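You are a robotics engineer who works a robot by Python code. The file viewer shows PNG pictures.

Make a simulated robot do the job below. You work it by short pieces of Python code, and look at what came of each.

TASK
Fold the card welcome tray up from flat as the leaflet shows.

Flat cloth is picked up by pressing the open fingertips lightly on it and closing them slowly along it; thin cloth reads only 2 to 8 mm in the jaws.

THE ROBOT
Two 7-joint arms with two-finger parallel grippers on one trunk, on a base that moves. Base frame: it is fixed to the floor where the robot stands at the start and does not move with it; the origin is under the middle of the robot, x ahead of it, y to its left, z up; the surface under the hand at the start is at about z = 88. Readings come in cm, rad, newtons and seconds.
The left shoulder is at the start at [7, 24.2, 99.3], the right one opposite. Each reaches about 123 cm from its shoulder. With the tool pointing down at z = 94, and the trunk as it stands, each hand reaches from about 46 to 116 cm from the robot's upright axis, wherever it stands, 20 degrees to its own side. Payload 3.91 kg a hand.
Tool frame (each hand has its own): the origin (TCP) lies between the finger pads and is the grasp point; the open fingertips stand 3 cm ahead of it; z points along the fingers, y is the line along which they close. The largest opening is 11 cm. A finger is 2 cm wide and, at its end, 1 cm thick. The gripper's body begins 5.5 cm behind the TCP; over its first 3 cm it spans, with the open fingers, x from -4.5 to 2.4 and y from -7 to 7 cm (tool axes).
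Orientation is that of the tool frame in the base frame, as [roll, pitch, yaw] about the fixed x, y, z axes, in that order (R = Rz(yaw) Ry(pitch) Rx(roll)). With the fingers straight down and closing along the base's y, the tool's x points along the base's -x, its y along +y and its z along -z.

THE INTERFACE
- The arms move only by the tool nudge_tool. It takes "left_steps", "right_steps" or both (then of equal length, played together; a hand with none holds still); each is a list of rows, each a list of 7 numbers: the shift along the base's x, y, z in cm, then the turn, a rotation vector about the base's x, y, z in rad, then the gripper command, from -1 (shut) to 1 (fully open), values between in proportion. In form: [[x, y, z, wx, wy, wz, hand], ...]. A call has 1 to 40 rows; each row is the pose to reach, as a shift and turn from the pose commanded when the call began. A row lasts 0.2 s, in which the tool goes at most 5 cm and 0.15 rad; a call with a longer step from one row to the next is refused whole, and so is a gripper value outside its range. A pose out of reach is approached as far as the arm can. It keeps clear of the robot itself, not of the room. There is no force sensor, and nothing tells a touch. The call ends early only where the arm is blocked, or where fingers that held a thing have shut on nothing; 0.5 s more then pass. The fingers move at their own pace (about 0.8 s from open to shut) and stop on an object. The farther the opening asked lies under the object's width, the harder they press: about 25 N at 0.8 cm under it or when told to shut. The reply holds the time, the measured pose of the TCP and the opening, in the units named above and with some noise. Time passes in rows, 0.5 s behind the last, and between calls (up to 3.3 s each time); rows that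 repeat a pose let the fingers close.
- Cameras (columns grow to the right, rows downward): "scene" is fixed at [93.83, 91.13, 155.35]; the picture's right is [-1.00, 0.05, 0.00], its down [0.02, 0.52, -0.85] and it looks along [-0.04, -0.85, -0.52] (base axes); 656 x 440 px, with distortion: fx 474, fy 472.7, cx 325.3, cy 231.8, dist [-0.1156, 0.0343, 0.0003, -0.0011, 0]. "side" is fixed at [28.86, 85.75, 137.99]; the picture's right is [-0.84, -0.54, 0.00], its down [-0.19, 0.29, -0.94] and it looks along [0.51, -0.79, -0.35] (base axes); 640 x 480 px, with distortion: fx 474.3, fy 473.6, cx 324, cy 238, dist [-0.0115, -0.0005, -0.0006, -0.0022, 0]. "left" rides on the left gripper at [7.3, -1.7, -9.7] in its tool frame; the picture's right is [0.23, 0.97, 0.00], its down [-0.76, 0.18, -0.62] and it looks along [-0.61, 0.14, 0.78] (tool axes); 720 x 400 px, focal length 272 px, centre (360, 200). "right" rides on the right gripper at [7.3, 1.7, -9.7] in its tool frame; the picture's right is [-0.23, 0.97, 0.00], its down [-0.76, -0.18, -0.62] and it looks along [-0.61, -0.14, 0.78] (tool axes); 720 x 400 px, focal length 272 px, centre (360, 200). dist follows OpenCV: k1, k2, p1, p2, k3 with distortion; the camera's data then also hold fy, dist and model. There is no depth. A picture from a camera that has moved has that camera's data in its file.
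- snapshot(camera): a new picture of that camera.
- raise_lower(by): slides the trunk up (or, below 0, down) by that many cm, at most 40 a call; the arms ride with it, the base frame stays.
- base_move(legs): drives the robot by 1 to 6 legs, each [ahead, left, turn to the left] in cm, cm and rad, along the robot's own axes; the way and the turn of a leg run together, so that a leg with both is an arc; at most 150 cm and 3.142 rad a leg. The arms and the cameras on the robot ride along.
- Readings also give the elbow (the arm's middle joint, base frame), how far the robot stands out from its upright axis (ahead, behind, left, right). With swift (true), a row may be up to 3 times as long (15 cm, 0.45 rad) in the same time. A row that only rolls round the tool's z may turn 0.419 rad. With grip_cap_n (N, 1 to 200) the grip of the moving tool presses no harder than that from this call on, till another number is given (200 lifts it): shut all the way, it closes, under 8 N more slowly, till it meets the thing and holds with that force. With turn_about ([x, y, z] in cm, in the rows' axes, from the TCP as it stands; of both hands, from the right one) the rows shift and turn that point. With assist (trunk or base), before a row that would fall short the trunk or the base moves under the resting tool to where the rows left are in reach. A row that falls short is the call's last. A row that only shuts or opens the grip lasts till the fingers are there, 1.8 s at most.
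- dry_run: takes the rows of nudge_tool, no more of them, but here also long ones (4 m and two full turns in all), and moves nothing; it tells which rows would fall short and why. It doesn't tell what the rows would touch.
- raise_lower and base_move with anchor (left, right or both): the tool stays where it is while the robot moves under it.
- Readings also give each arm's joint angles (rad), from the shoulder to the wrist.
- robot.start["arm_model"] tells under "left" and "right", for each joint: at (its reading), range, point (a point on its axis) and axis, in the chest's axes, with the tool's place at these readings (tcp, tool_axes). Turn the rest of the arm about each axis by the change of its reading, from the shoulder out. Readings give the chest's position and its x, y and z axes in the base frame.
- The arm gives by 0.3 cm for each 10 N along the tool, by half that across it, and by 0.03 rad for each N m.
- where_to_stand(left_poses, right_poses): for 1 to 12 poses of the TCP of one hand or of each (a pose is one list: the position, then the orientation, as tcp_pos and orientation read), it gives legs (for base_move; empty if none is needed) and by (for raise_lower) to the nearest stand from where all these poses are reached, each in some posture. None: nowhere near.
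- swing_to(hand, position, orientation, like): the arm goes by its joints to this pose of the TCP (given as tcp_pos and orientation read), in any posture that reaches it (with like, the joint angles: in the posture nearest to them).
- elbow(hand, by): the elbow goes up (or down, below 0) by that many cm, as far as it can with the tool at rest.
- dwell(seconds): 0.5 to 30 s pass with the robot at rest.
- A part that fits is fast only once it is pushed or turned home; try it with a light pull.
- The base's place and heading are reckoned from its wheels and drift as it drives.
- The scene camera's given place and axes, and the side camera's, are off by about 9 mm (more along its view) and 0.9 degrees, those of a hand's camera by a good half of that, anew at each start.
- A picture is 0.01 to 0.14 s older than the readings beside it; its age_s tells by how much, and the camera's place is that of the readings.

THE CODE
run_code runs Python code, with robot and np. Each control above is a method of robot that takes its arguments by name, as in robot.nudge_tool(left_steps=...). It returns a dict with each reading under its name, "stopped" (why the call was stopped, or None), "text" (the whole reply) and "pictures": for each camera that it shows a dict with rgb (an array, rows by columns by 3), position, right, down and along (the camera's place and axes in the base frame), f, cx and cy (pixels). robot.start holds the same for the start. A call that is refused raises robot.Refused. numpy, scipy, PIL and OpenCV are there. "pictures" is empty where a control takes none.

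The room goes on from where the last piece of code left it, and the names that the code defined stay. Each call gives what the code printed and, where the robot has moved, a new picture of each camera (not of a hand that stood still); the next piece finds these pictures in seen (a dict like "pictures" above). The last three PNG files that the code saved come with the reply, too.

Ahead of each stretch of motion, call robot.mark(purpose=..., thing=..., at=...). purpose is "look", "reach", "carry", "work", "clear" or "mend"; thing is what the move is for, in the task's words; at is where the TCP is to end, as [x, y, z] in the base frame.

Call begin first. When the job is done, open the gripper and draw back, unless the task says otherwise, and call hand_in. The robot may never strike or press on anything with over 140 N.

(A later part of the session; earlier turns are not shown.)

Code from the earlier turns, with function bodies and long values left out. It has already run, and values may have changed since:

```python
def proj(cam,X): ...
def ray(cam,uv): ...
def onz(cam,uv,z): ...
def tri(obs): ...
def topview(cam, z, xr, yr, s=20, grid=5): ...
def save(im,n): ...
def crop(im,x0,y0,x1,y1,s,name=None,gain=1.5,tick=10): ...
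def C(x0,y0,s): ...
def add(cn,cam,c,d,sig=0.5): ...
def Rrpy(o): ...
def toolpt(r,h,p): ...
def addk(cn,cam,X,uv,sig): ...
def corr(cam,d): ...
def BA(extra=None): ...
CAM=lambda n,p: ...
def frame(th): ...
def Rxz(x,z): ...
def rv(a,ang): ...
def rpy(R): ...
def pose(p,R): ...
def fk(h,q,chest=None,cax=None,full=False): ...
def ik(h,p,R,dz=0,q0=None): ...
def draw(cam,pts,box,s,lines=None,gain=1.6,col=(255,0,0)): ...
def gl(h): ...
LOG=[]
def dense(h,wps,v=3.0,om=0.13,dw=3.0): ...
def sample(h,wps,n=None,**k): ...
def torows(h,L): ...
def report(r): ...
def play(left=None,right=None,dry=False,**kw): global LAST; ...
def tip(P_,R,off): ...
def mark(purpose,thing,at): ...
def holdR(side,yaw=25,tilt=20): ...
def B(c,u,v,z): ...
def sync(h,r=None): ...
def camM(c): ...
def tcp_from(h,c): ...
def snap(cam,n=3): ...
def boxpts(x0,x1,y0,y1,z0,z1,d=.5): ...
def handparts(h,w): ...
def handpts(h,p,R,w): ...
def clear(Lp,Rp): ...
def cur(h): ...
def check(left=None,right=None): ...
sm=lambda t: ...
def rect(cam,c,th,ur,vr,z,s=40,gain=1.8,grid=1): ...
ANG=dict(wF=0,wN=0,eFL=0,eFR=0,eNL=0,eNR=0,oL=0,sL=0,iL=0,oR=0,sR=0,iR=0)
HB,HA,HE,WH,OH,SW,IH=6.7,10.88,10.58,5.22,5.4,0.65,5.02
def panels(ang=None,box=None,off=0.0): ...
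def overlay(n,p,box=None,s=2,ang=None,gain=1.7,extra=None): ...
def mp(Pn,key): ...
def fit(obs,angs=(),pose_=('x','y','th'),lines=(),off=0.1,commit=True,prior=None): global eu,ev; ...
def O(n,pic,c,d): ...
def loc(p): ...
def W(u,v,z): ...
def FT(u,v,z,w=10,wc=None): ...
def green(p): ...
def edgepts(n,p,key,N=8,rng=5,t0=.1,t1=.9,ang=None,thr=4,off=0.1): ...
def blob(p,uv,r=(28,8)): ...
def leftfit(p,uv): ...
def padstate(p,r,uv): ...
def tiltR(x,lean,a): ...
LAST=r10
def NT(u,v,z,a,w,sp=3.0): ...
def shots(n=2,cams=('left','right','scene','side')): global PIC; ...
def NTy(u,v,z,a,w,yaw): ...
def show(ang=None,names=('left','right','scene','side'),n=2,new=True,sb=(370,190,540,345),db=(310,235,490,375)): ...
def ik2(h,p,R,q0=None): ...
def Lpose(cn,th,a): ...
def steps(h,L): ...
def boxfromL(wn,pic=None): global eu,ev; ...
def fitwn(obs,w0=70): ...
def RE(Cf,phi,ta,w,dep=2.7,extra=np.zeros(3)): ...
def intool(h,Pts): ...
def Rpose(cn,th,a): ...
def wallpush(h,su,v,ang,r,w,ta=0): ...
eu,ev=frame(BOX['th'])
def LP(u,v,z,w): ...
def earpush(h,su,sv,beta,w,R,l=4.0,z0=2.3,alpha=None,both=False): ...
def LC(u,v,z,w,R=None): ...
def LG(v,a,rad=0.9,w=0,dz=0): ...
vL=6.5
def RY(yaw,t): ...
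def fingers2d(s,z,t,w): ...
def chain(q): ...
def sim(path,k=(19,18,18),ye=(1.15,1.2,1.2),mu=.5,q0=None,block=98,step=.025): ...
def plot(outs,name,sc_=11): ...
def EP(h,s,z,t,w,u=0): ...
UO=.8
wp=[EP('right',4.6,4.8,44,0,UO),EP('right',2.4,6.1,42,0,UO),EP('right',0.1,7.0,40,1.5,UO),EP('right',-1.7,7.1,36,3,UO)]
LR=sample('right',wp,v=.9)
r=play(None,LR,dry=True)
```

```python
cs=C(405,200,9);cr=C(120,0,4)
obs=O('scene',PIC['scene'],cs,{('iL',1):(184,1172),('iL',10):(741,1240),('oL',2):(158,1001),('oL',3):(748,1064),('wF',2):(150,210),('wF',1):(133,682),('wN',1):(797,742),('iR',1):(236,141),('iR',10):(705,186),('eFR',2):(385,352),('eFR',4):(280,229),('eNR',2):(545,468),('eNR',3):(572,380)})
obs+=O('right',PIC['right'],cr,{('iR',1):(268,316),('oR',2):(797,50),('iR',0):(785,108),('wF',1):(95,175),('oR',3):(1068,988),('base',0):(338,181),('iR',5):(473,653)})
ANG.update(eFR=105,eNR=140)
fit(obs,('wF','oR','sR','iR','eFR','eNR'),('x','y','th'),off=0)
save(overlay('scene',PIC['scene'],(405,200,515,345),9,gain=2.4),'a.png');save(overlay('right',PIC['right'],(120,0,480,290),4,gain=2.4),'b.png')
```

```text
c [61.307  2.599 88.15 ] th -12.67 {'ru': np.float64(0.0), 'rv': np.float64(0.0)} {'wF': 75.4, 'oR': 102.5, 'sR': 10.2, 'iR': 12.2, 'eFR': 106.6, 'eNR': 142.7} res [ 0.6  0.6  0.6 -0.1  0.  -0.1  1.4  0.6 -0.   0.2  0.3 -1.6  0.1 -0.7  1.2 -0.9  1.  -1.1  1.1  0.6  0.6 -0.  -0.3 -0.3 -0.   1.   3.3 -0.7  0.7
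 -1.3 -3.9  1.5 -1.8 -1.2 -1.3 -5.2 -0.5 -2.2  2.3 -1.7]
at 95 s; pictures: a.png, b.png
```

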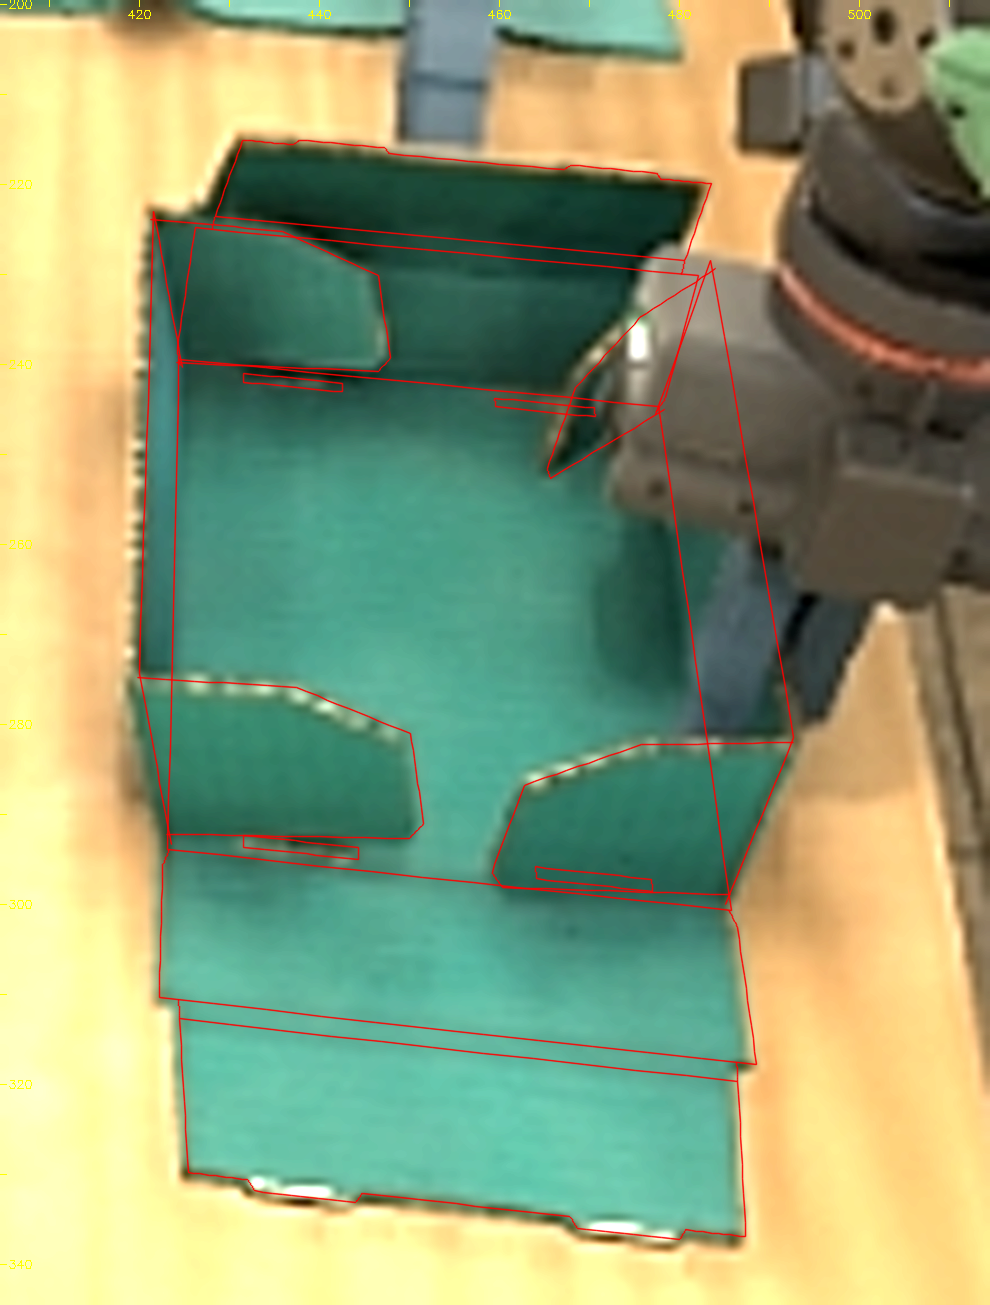

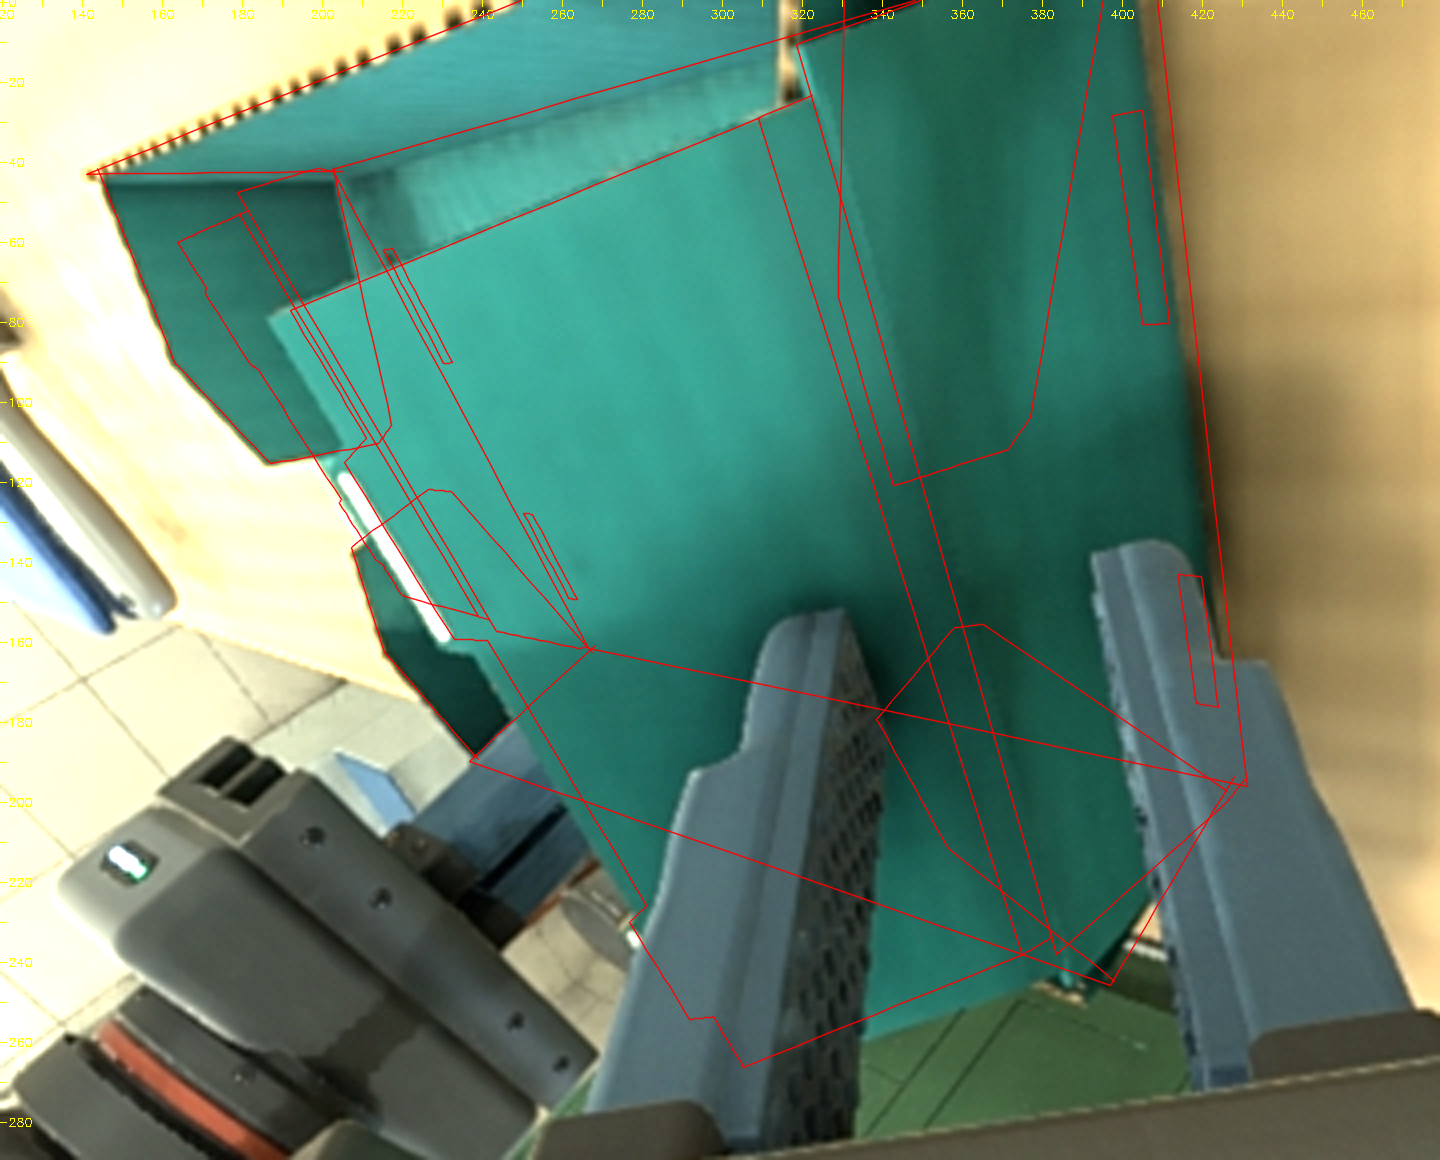

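```python
for r in LOG[-4:]:
    print(r['time'],r['left_tcp_pos'],r['left_orientation'],r['right_tcp_pos'])
def padtip(h,p=None,R=None,w=None):
    if p is None: p,R,w=cur(h)
    sv=-1 if h=='right' else 1;sg=-np.sign(R[:,1]@ev*sv);q=loc(p+R@np.array([0,sg*w/2,3]));return np.round([sv*q[1]-HA,q[2]-.1,q[0]],2)
print('pad tip s,z,u',padtip('right'))
def cp(al,ph,l,fr=.55):
    b=90+ph-al;P_,A=chain(np.radians([al,b*fr,b*(1-fr)]));d=np.array([np.cos(A[2]),np.sin(A[2])]);return np.round(P_[2]+l*d+.1*np.array([d[1],-d[0]]),2)
for a in [(102,55,2.5),(102,72,2.5),(88,83,2.5),(87,100,2.5),(87,120,2.5),(87,140,2.5),(88,160,2.8),(90,180,3.2)]: print(a,cp(*a),cp(*a,fr=.8))
pre=[(7.6,-5.7,45,0),(7.5,.9,45,0),(6.4,3,45,0),(4.6,4.8,44,0),(2.4,6.1,42,0),(.1,7,40,1.5),(-1.45,7.15,36,3)]
pD=[(-3.3,7.3,35,4.6),(-3.85,6.6,33,4.8),(-2.75,6.1,30,4.6),(-2.65,5.2,26,4.2),(-2.4,4.3,20,3.6),(-2,3.5,13,2.9),(-1.4,2.7,6,1.9),(-.7,2.1,0,.8)]
outs=[sim(pre+pD,mu=m,ye=y,block=102)[5:] for m,y in[(.5,(.5,.5,.5)),(1,(.5,.5,.5)),(.5,(.8,.9,.9)),(1,(.8,.9,.9))]]
plot(outs,'a.png')
```

```text
85.3 [55.42, 10.51, 91.87] [-2.914, -0.001, -1.823] [54.36, -4.27, 93.54]
89.6 [55.21, 10.7, 98.62] [-2.865, 0.005, -1.823] [55.27, -20.27, 91.53]
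92.1 [55.69, 10.53, 92.14] [-3.014, -0.006, -1.819] [56.25, -16.26, 93.04]
94.5 [55.86, 10.81, 92.02] [-3.015, -0.007, -1.81] [58.87, -9.65, 96.89]
pad tip s,z,u [-1.47  7.1   0.34]
(102, 55, 2.5) [-3.49  7.33] [-3.58  7.25]
(102, 72, 2.5) [-3.93  6.61] [-4.03  6.47]
(88, 83, 2.5) [-2.74  6.26] [-2.87  6.07]
(87, 100, 2.5) [-2.72  5.44] [-2.84  5.18]
(87, 120, 2.5) [-2.52  4.51] [-2.58  4.17]
(87, 140, 2.5) [-2.03  3.7 ] [-2.01  3.3 ]
(88, 160, 2.8) [-1.51  2.83] [-1.38  2.4 ]
(90, 180, 3.2) [-0.74  2.1 ] [-0.48  1.67]
at 95 s; pictures: a.png
```

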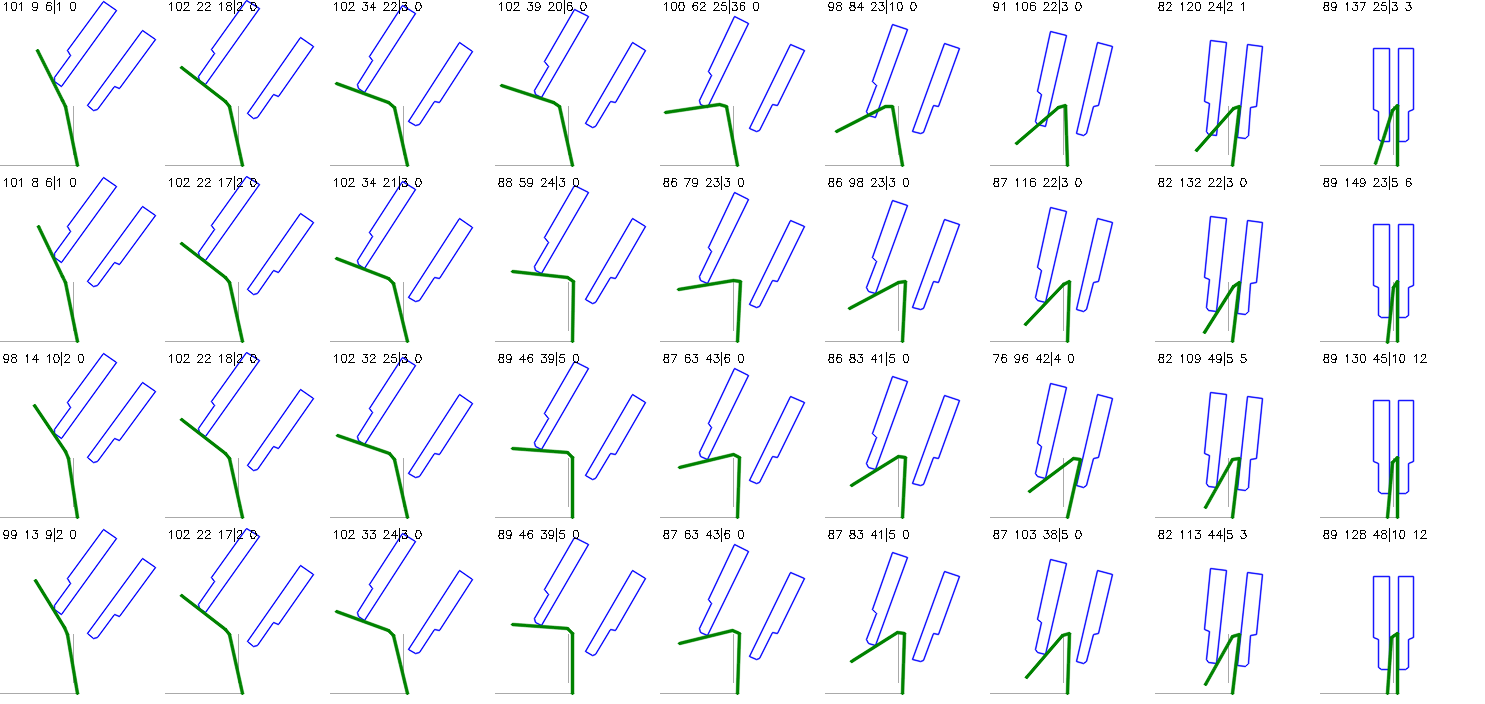

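```python
UO=.3
wp=[EP('right',*p,UO) for p in[(-3.3,7.35,35,4.7),(-3.95,6.45,33,4.9),(-2.8,6.1,30,4.6)]]
LR=sample('right',wp,v=.55);print(len(LR),steps('right',LR));check(None,LR)
mark('work','right inner wall',wp[-1][0])
play(None,LR)
ANG.update(oR=89,sR=46,iR=39,eFR=88,eNR=88);show(sb=(370,180,540,345))
```

```text
6 (np.float64(0.5266657159381838), np.float64(0.02881957789278401))
hand gap [5.9 5.4 4.9 4.5 4.6 4.9]
lowest [np.float64(0.96), np.float64(3.38)]
left [55.64, 10.62, 91.96] err(u,v,z) [-0.16  0.07 -0.14] rot [ 0.01  -0.009  0.01 ] w 0.23 q [ 1.7   0.72 -1.72  1.98 -1.64  1.4  -0.55] elb [ 33.  57. 116.]
right [59.17, -8.55, 95.95] err(u,v,z) [0.06 0.23 0.25] rot [0.013 0.005 0.012] w 4.61 q [ 1.98  0.74 -2.07  1.91 -1.13  0.77  1.16] elb [ 29. -58. 127.]
t 96.4 stopped None
at 96 s; pictures: scene, right, side, a.png, b.png
```

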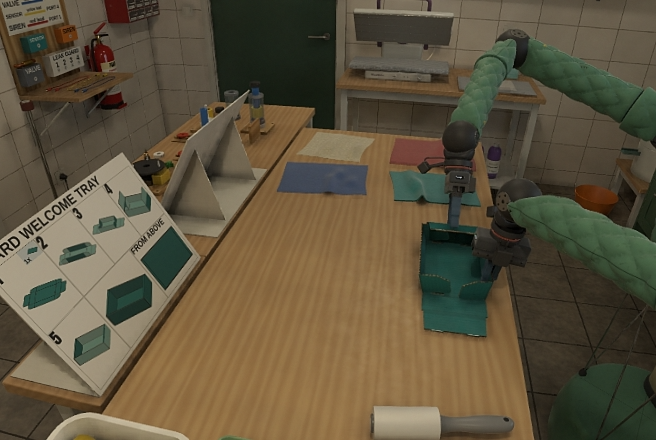

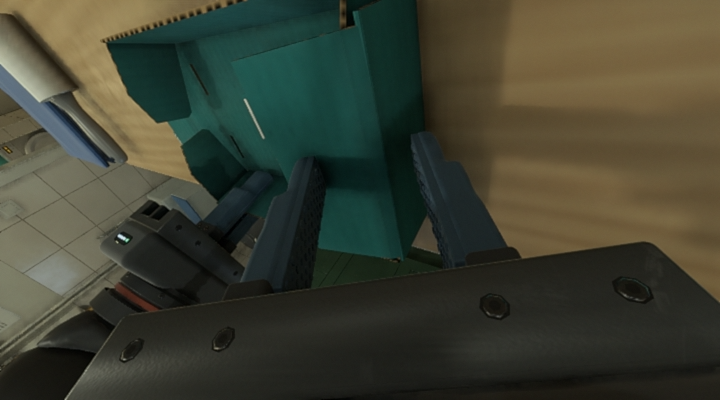

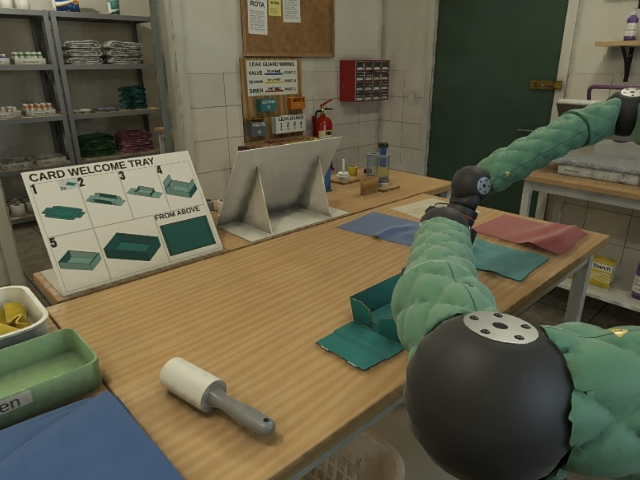

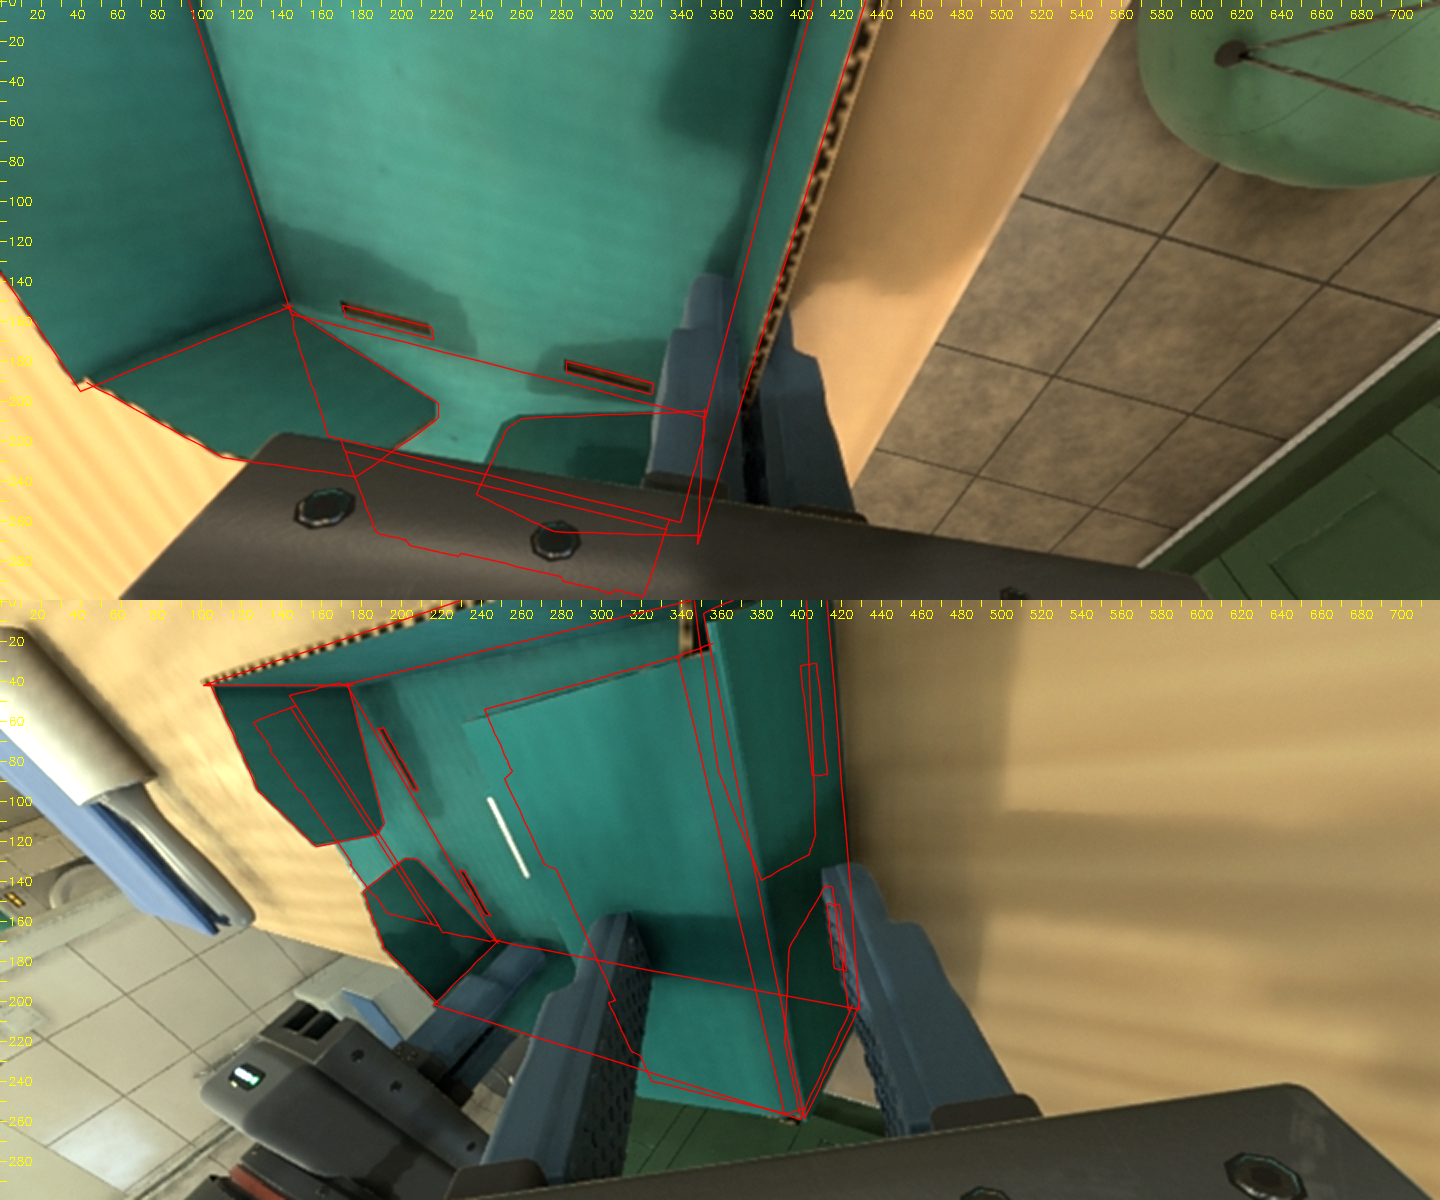

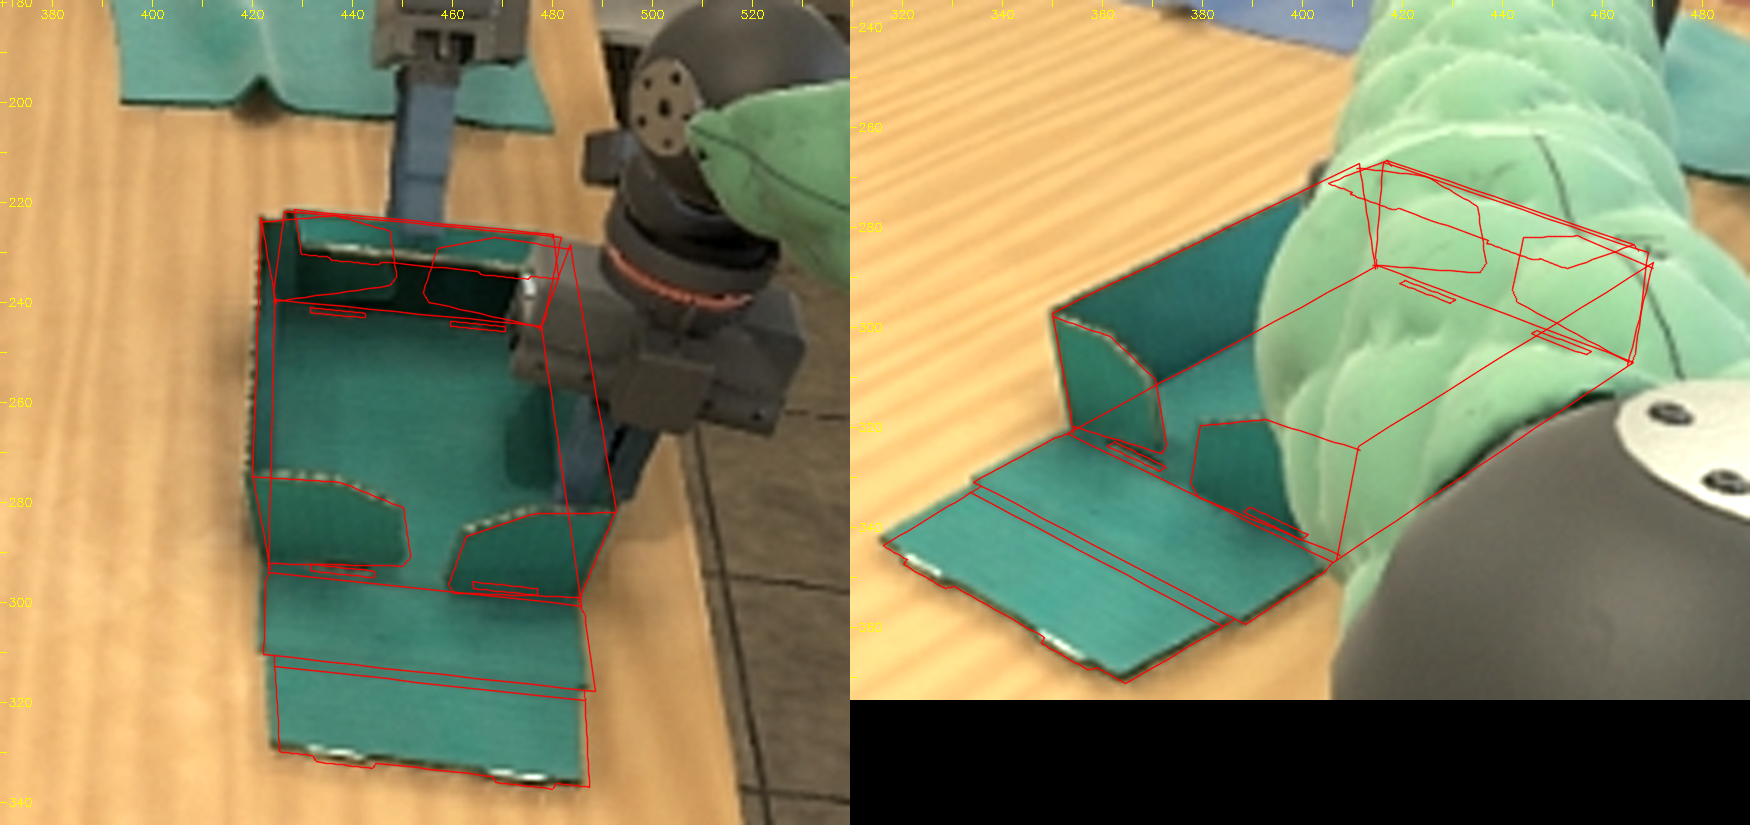

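```python
shots(8)
def gam(im,g=.55): return (255*(im/255.)**g).astype(np.uint8)
save(gam(draw(CAM('scene',PIC['scene']),None,(405,200,515,345),9,[],gain=2.0)),'a.png')
save(draw(CAM('right',PIC['right']),None,(90,0,450,290),4,[],gain=2.4),'b.png')
```

```text
at 96 s; pictures: a.png, b.png
```

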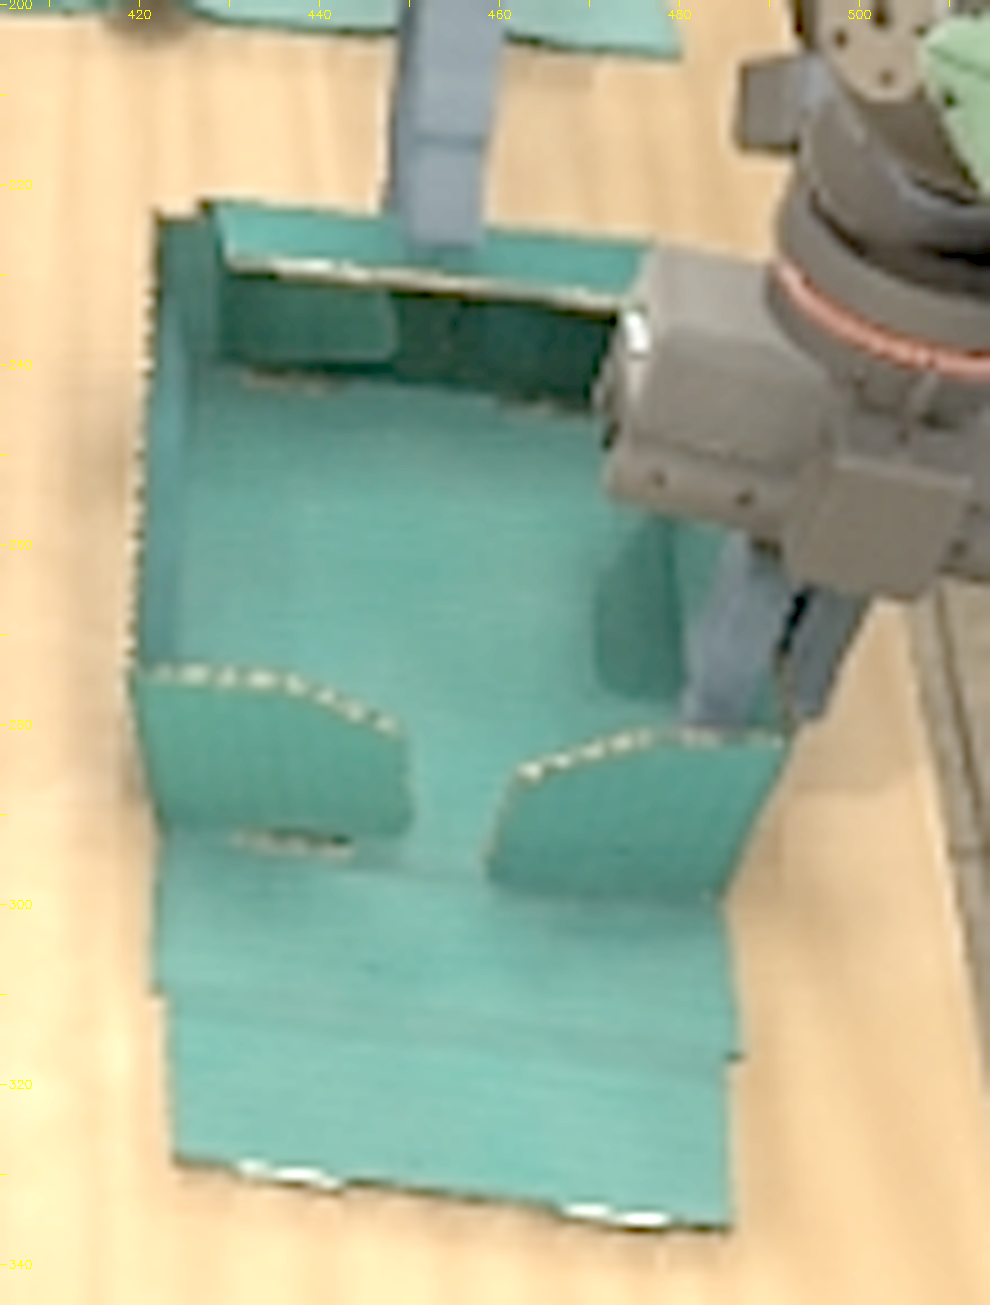

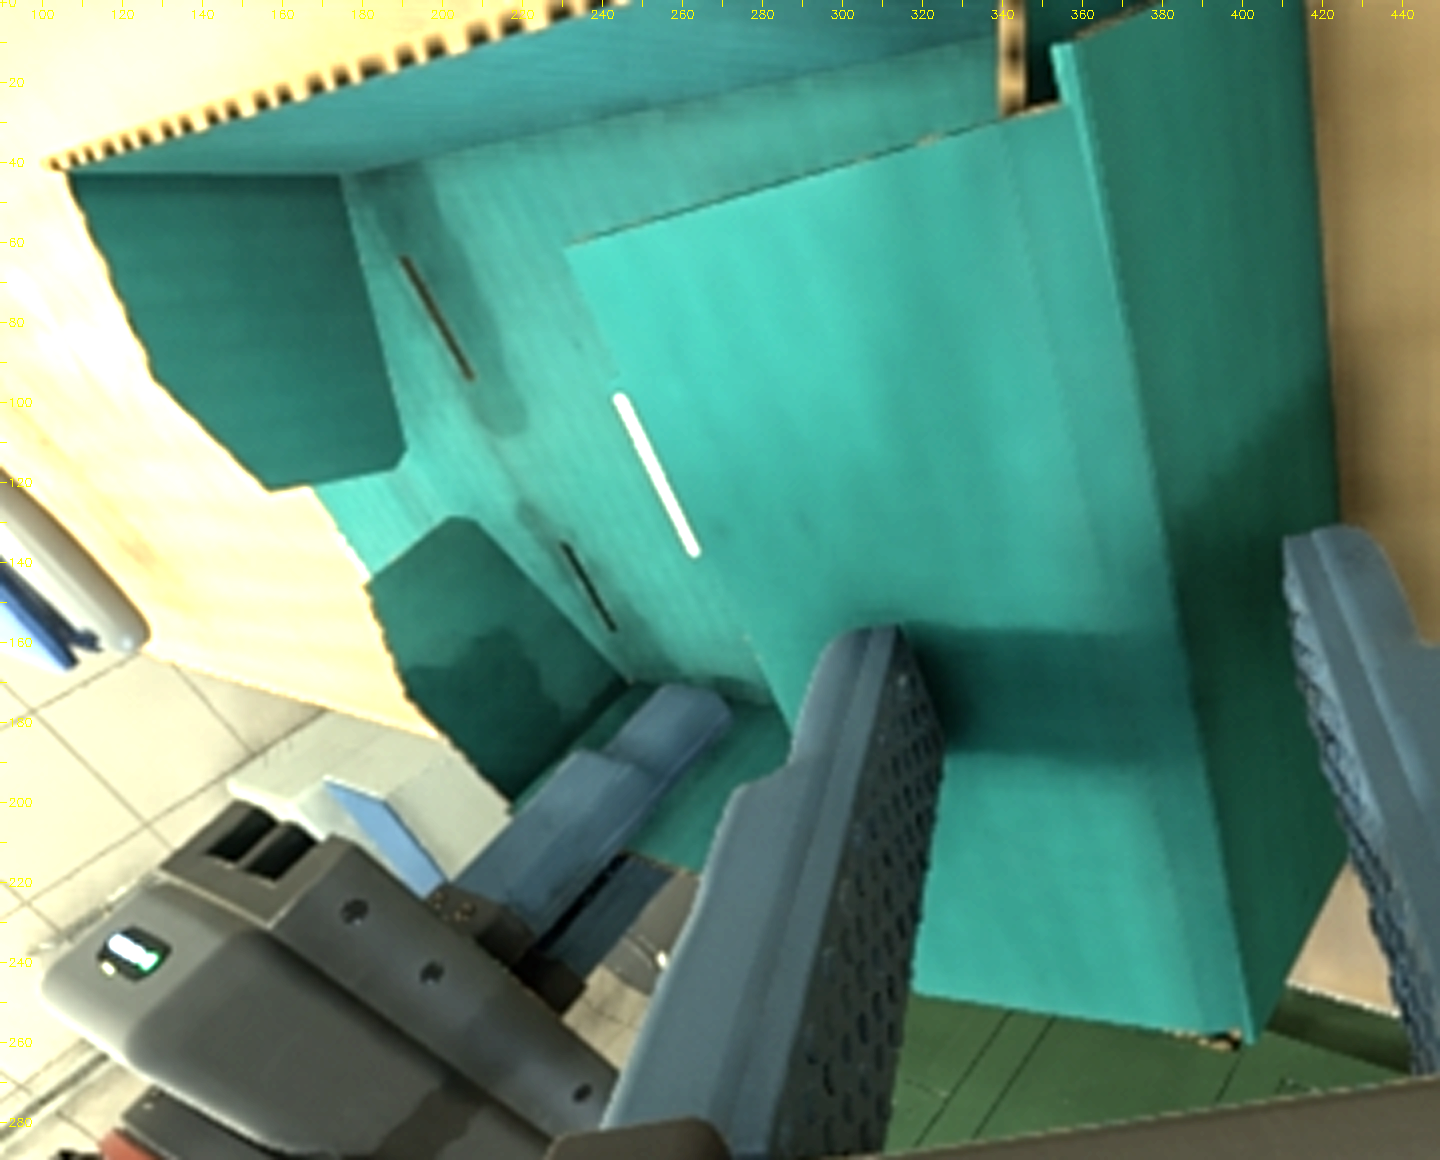

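```python
cs=C(405,200,9);cr=C(90,0,4)
obs=O('scene',PIC['scene'],cs,{('iL',1):(175,1159),('iL',10):(732,1228),('oL',2):(153,992),('oL',3):(742,1055),('wF',2):(156,213),('wF',1):(131,678),('wN',1):(792,740),('iR',1):(226,262),('eFR',2):(395,345),('oR',2):(200,202)})
obs+=O('right',PIC['right'],cr,{('iR',1):(572,247),('oR',2):(1060,45),('wF',1):(55,163),('oR',3):(1248,1040),('base',0):(343,175)})
fit(obs,('wF','oR','sR','iR','eFR'),('x','y','th'),off=0)
print(padtip('right'),padtip('right',np.array(LAST['right_tcp_pos']),Rrpy(LAST['right_orientation']),4.6))
a=overlay('scene',PIC['scene'],(415,215,495,255),14,gain=3.5);b=draw(CAM('scene',PIC['scene']),None,(415,215,495,255),14,[],gain=5)
save(np.vstack([a,b]),'a.png');save(overlay('right',PIC['right'],(90,0,450,290),4,gain=2.4),'b.png')
```

```text
c [61.211  2.327 88.15 ] th -13.29 {'ru': np.float64(0.0), 'rv': np.float64(0.0)} {'wF': 76.0, 'oR': 92.8, 'sR': 72.3, 'iR': 0.3, 'eFR': 103.9} res [ 0.6  0.8  0.4  0.6 -0.1 -0.5  1.2  0.9  0.3 -1.6  0.5 -2.8  0.2 -1.4  1.1 -0.2  0.6  0.2  0.2 -0.7 -0.  -0.4 -0.  -0.1 -1.1 -0.6 -0.4 -0.  -0.
 -2.5]
[-3.09  6.1   0.42] [-3.33  6.4   0.43]
at 96 s; pictures: a.png, b.png
```

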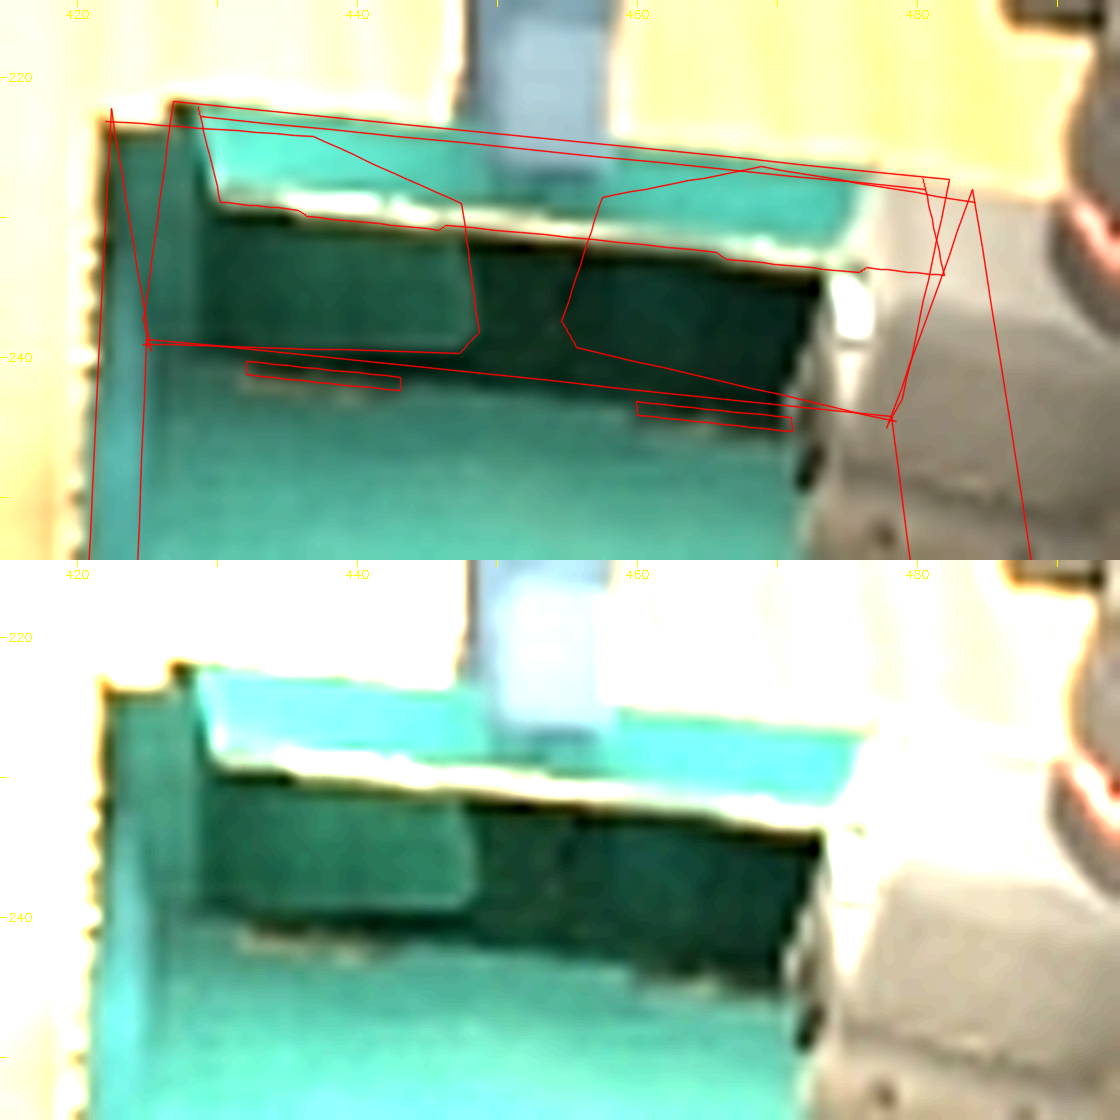

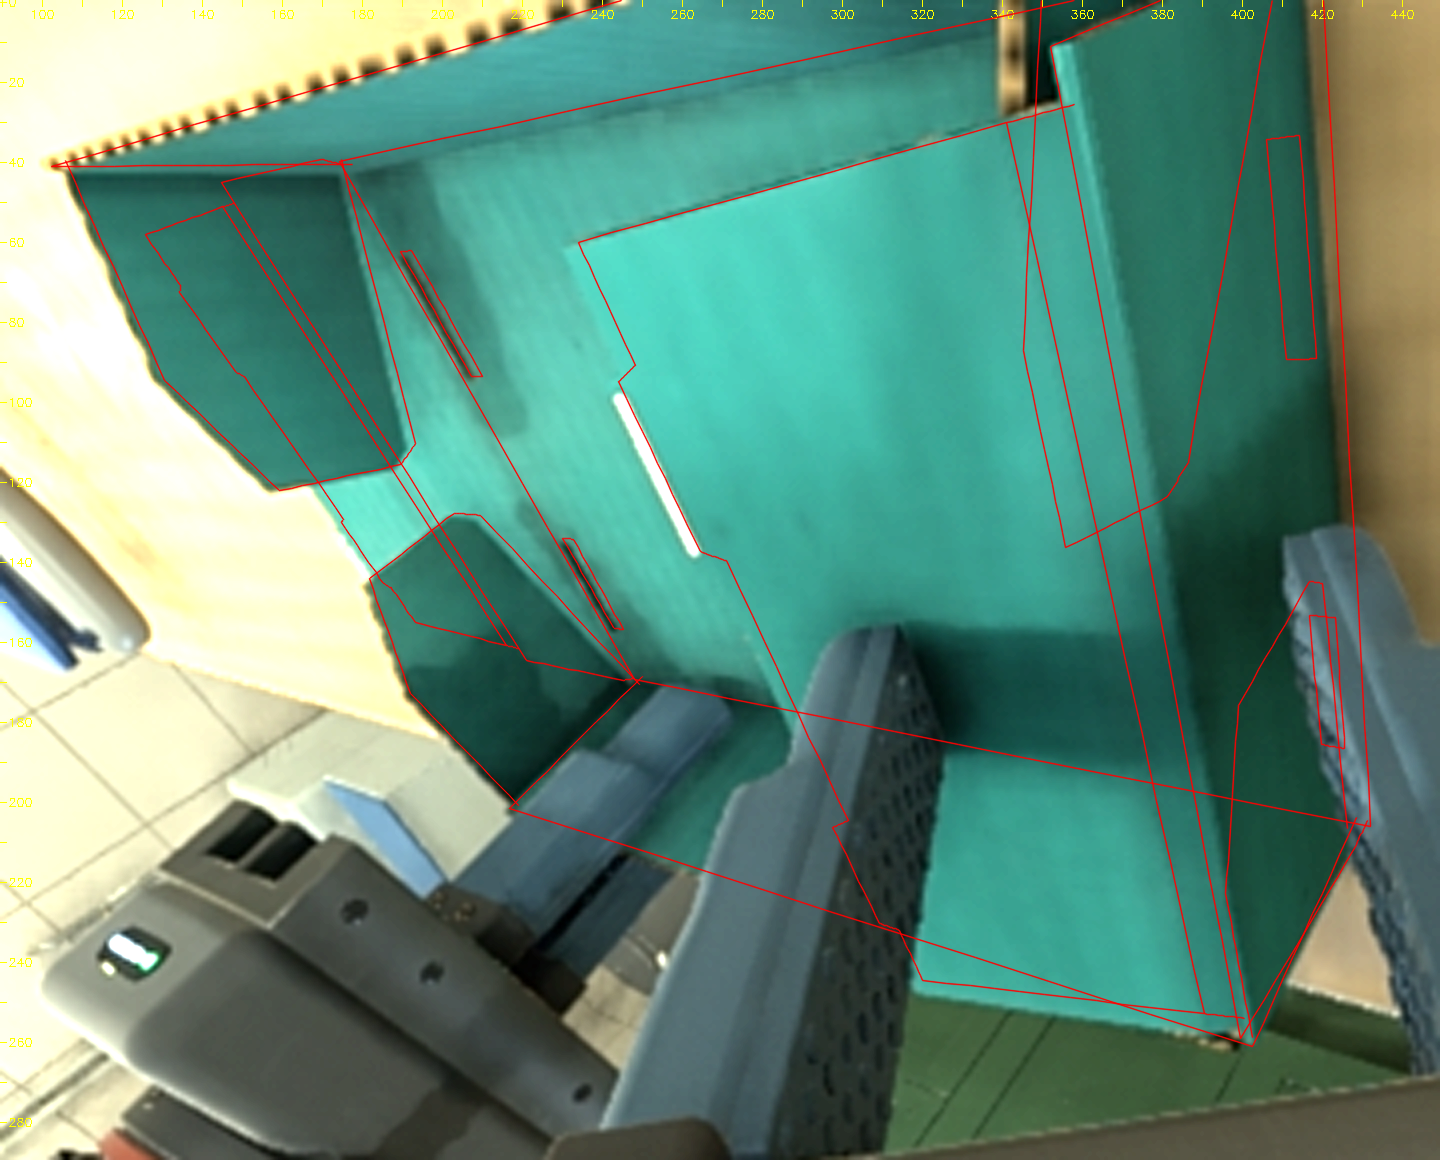

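```python
UO=.42
wp=[EP('right',*p,UO) for p in[(-2.8,5.75,28,4.4),(-2.75,5.05,25,4.1),(-2.45,4.1,19,3.4)]]
LR=sample('right',wp,v=.55);print(len(LR),steps('right',LR));check(None,LR)
mark('work','right inner wall',wp[-1][0])
play(None,LR)
ANG.update(oR=89,sR=90,iR=35,eFR=90,eNR=90)
def look(h='right',hb=(120,0,480,290),sb=(405,200,515,345),ov=True):
    shots(6)
    f=(lambda n,b,s:overlay(n,PIC[n],b,s,gain=2.4)) if ov else (lambda n,b,s:draw(CAM(n,PIC[n]),None,b,s,[],gain=2.4))
    save(f('scene',sb,9),'a.png');save(f(h,hb,4),'b.png')
    print('pad cmd',padtip(h),'meas',padtip(h,np.array(LAST[h+'_tcp_pos']),Rrpy(LAST[h+'_orientation']),LAST[h+'_gripper_width']))
look()
```

```text
3 (np.float64(0.4354480551703451), np.float64(0.07958908634366092))
hand gap [4.4 3.8 3. ]
lowest [np.float64(0.96), np.float64(2.78)]
left [55.61, 10.62, 91.92] err(u,v,z) [-0.19  0.06 -0.18] rot [ 0.01 -0.01  0.01] w 0.23 q [ 1.7   0.71 -1.73  1.98 -1.64  1.4  -0.55] elb [ 33.  57. 116.]
right [59.12, -8.2, 95.62] err(u,v,z) [-0.04  0.29  1.09] rot [0.025 0.004 0.008] w 3.62 q [ 2.05  0.65 -2.14  1.88 -1.16  0.87  1.23] elb [ 31. -55. 130.]
t 97.4 stopped None
pad cmd [-2.45  4.1   0.42] meas [-2.9   5.29  0.35]
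at 99 s; pictures: scene, right, side, a.png, b.png
```

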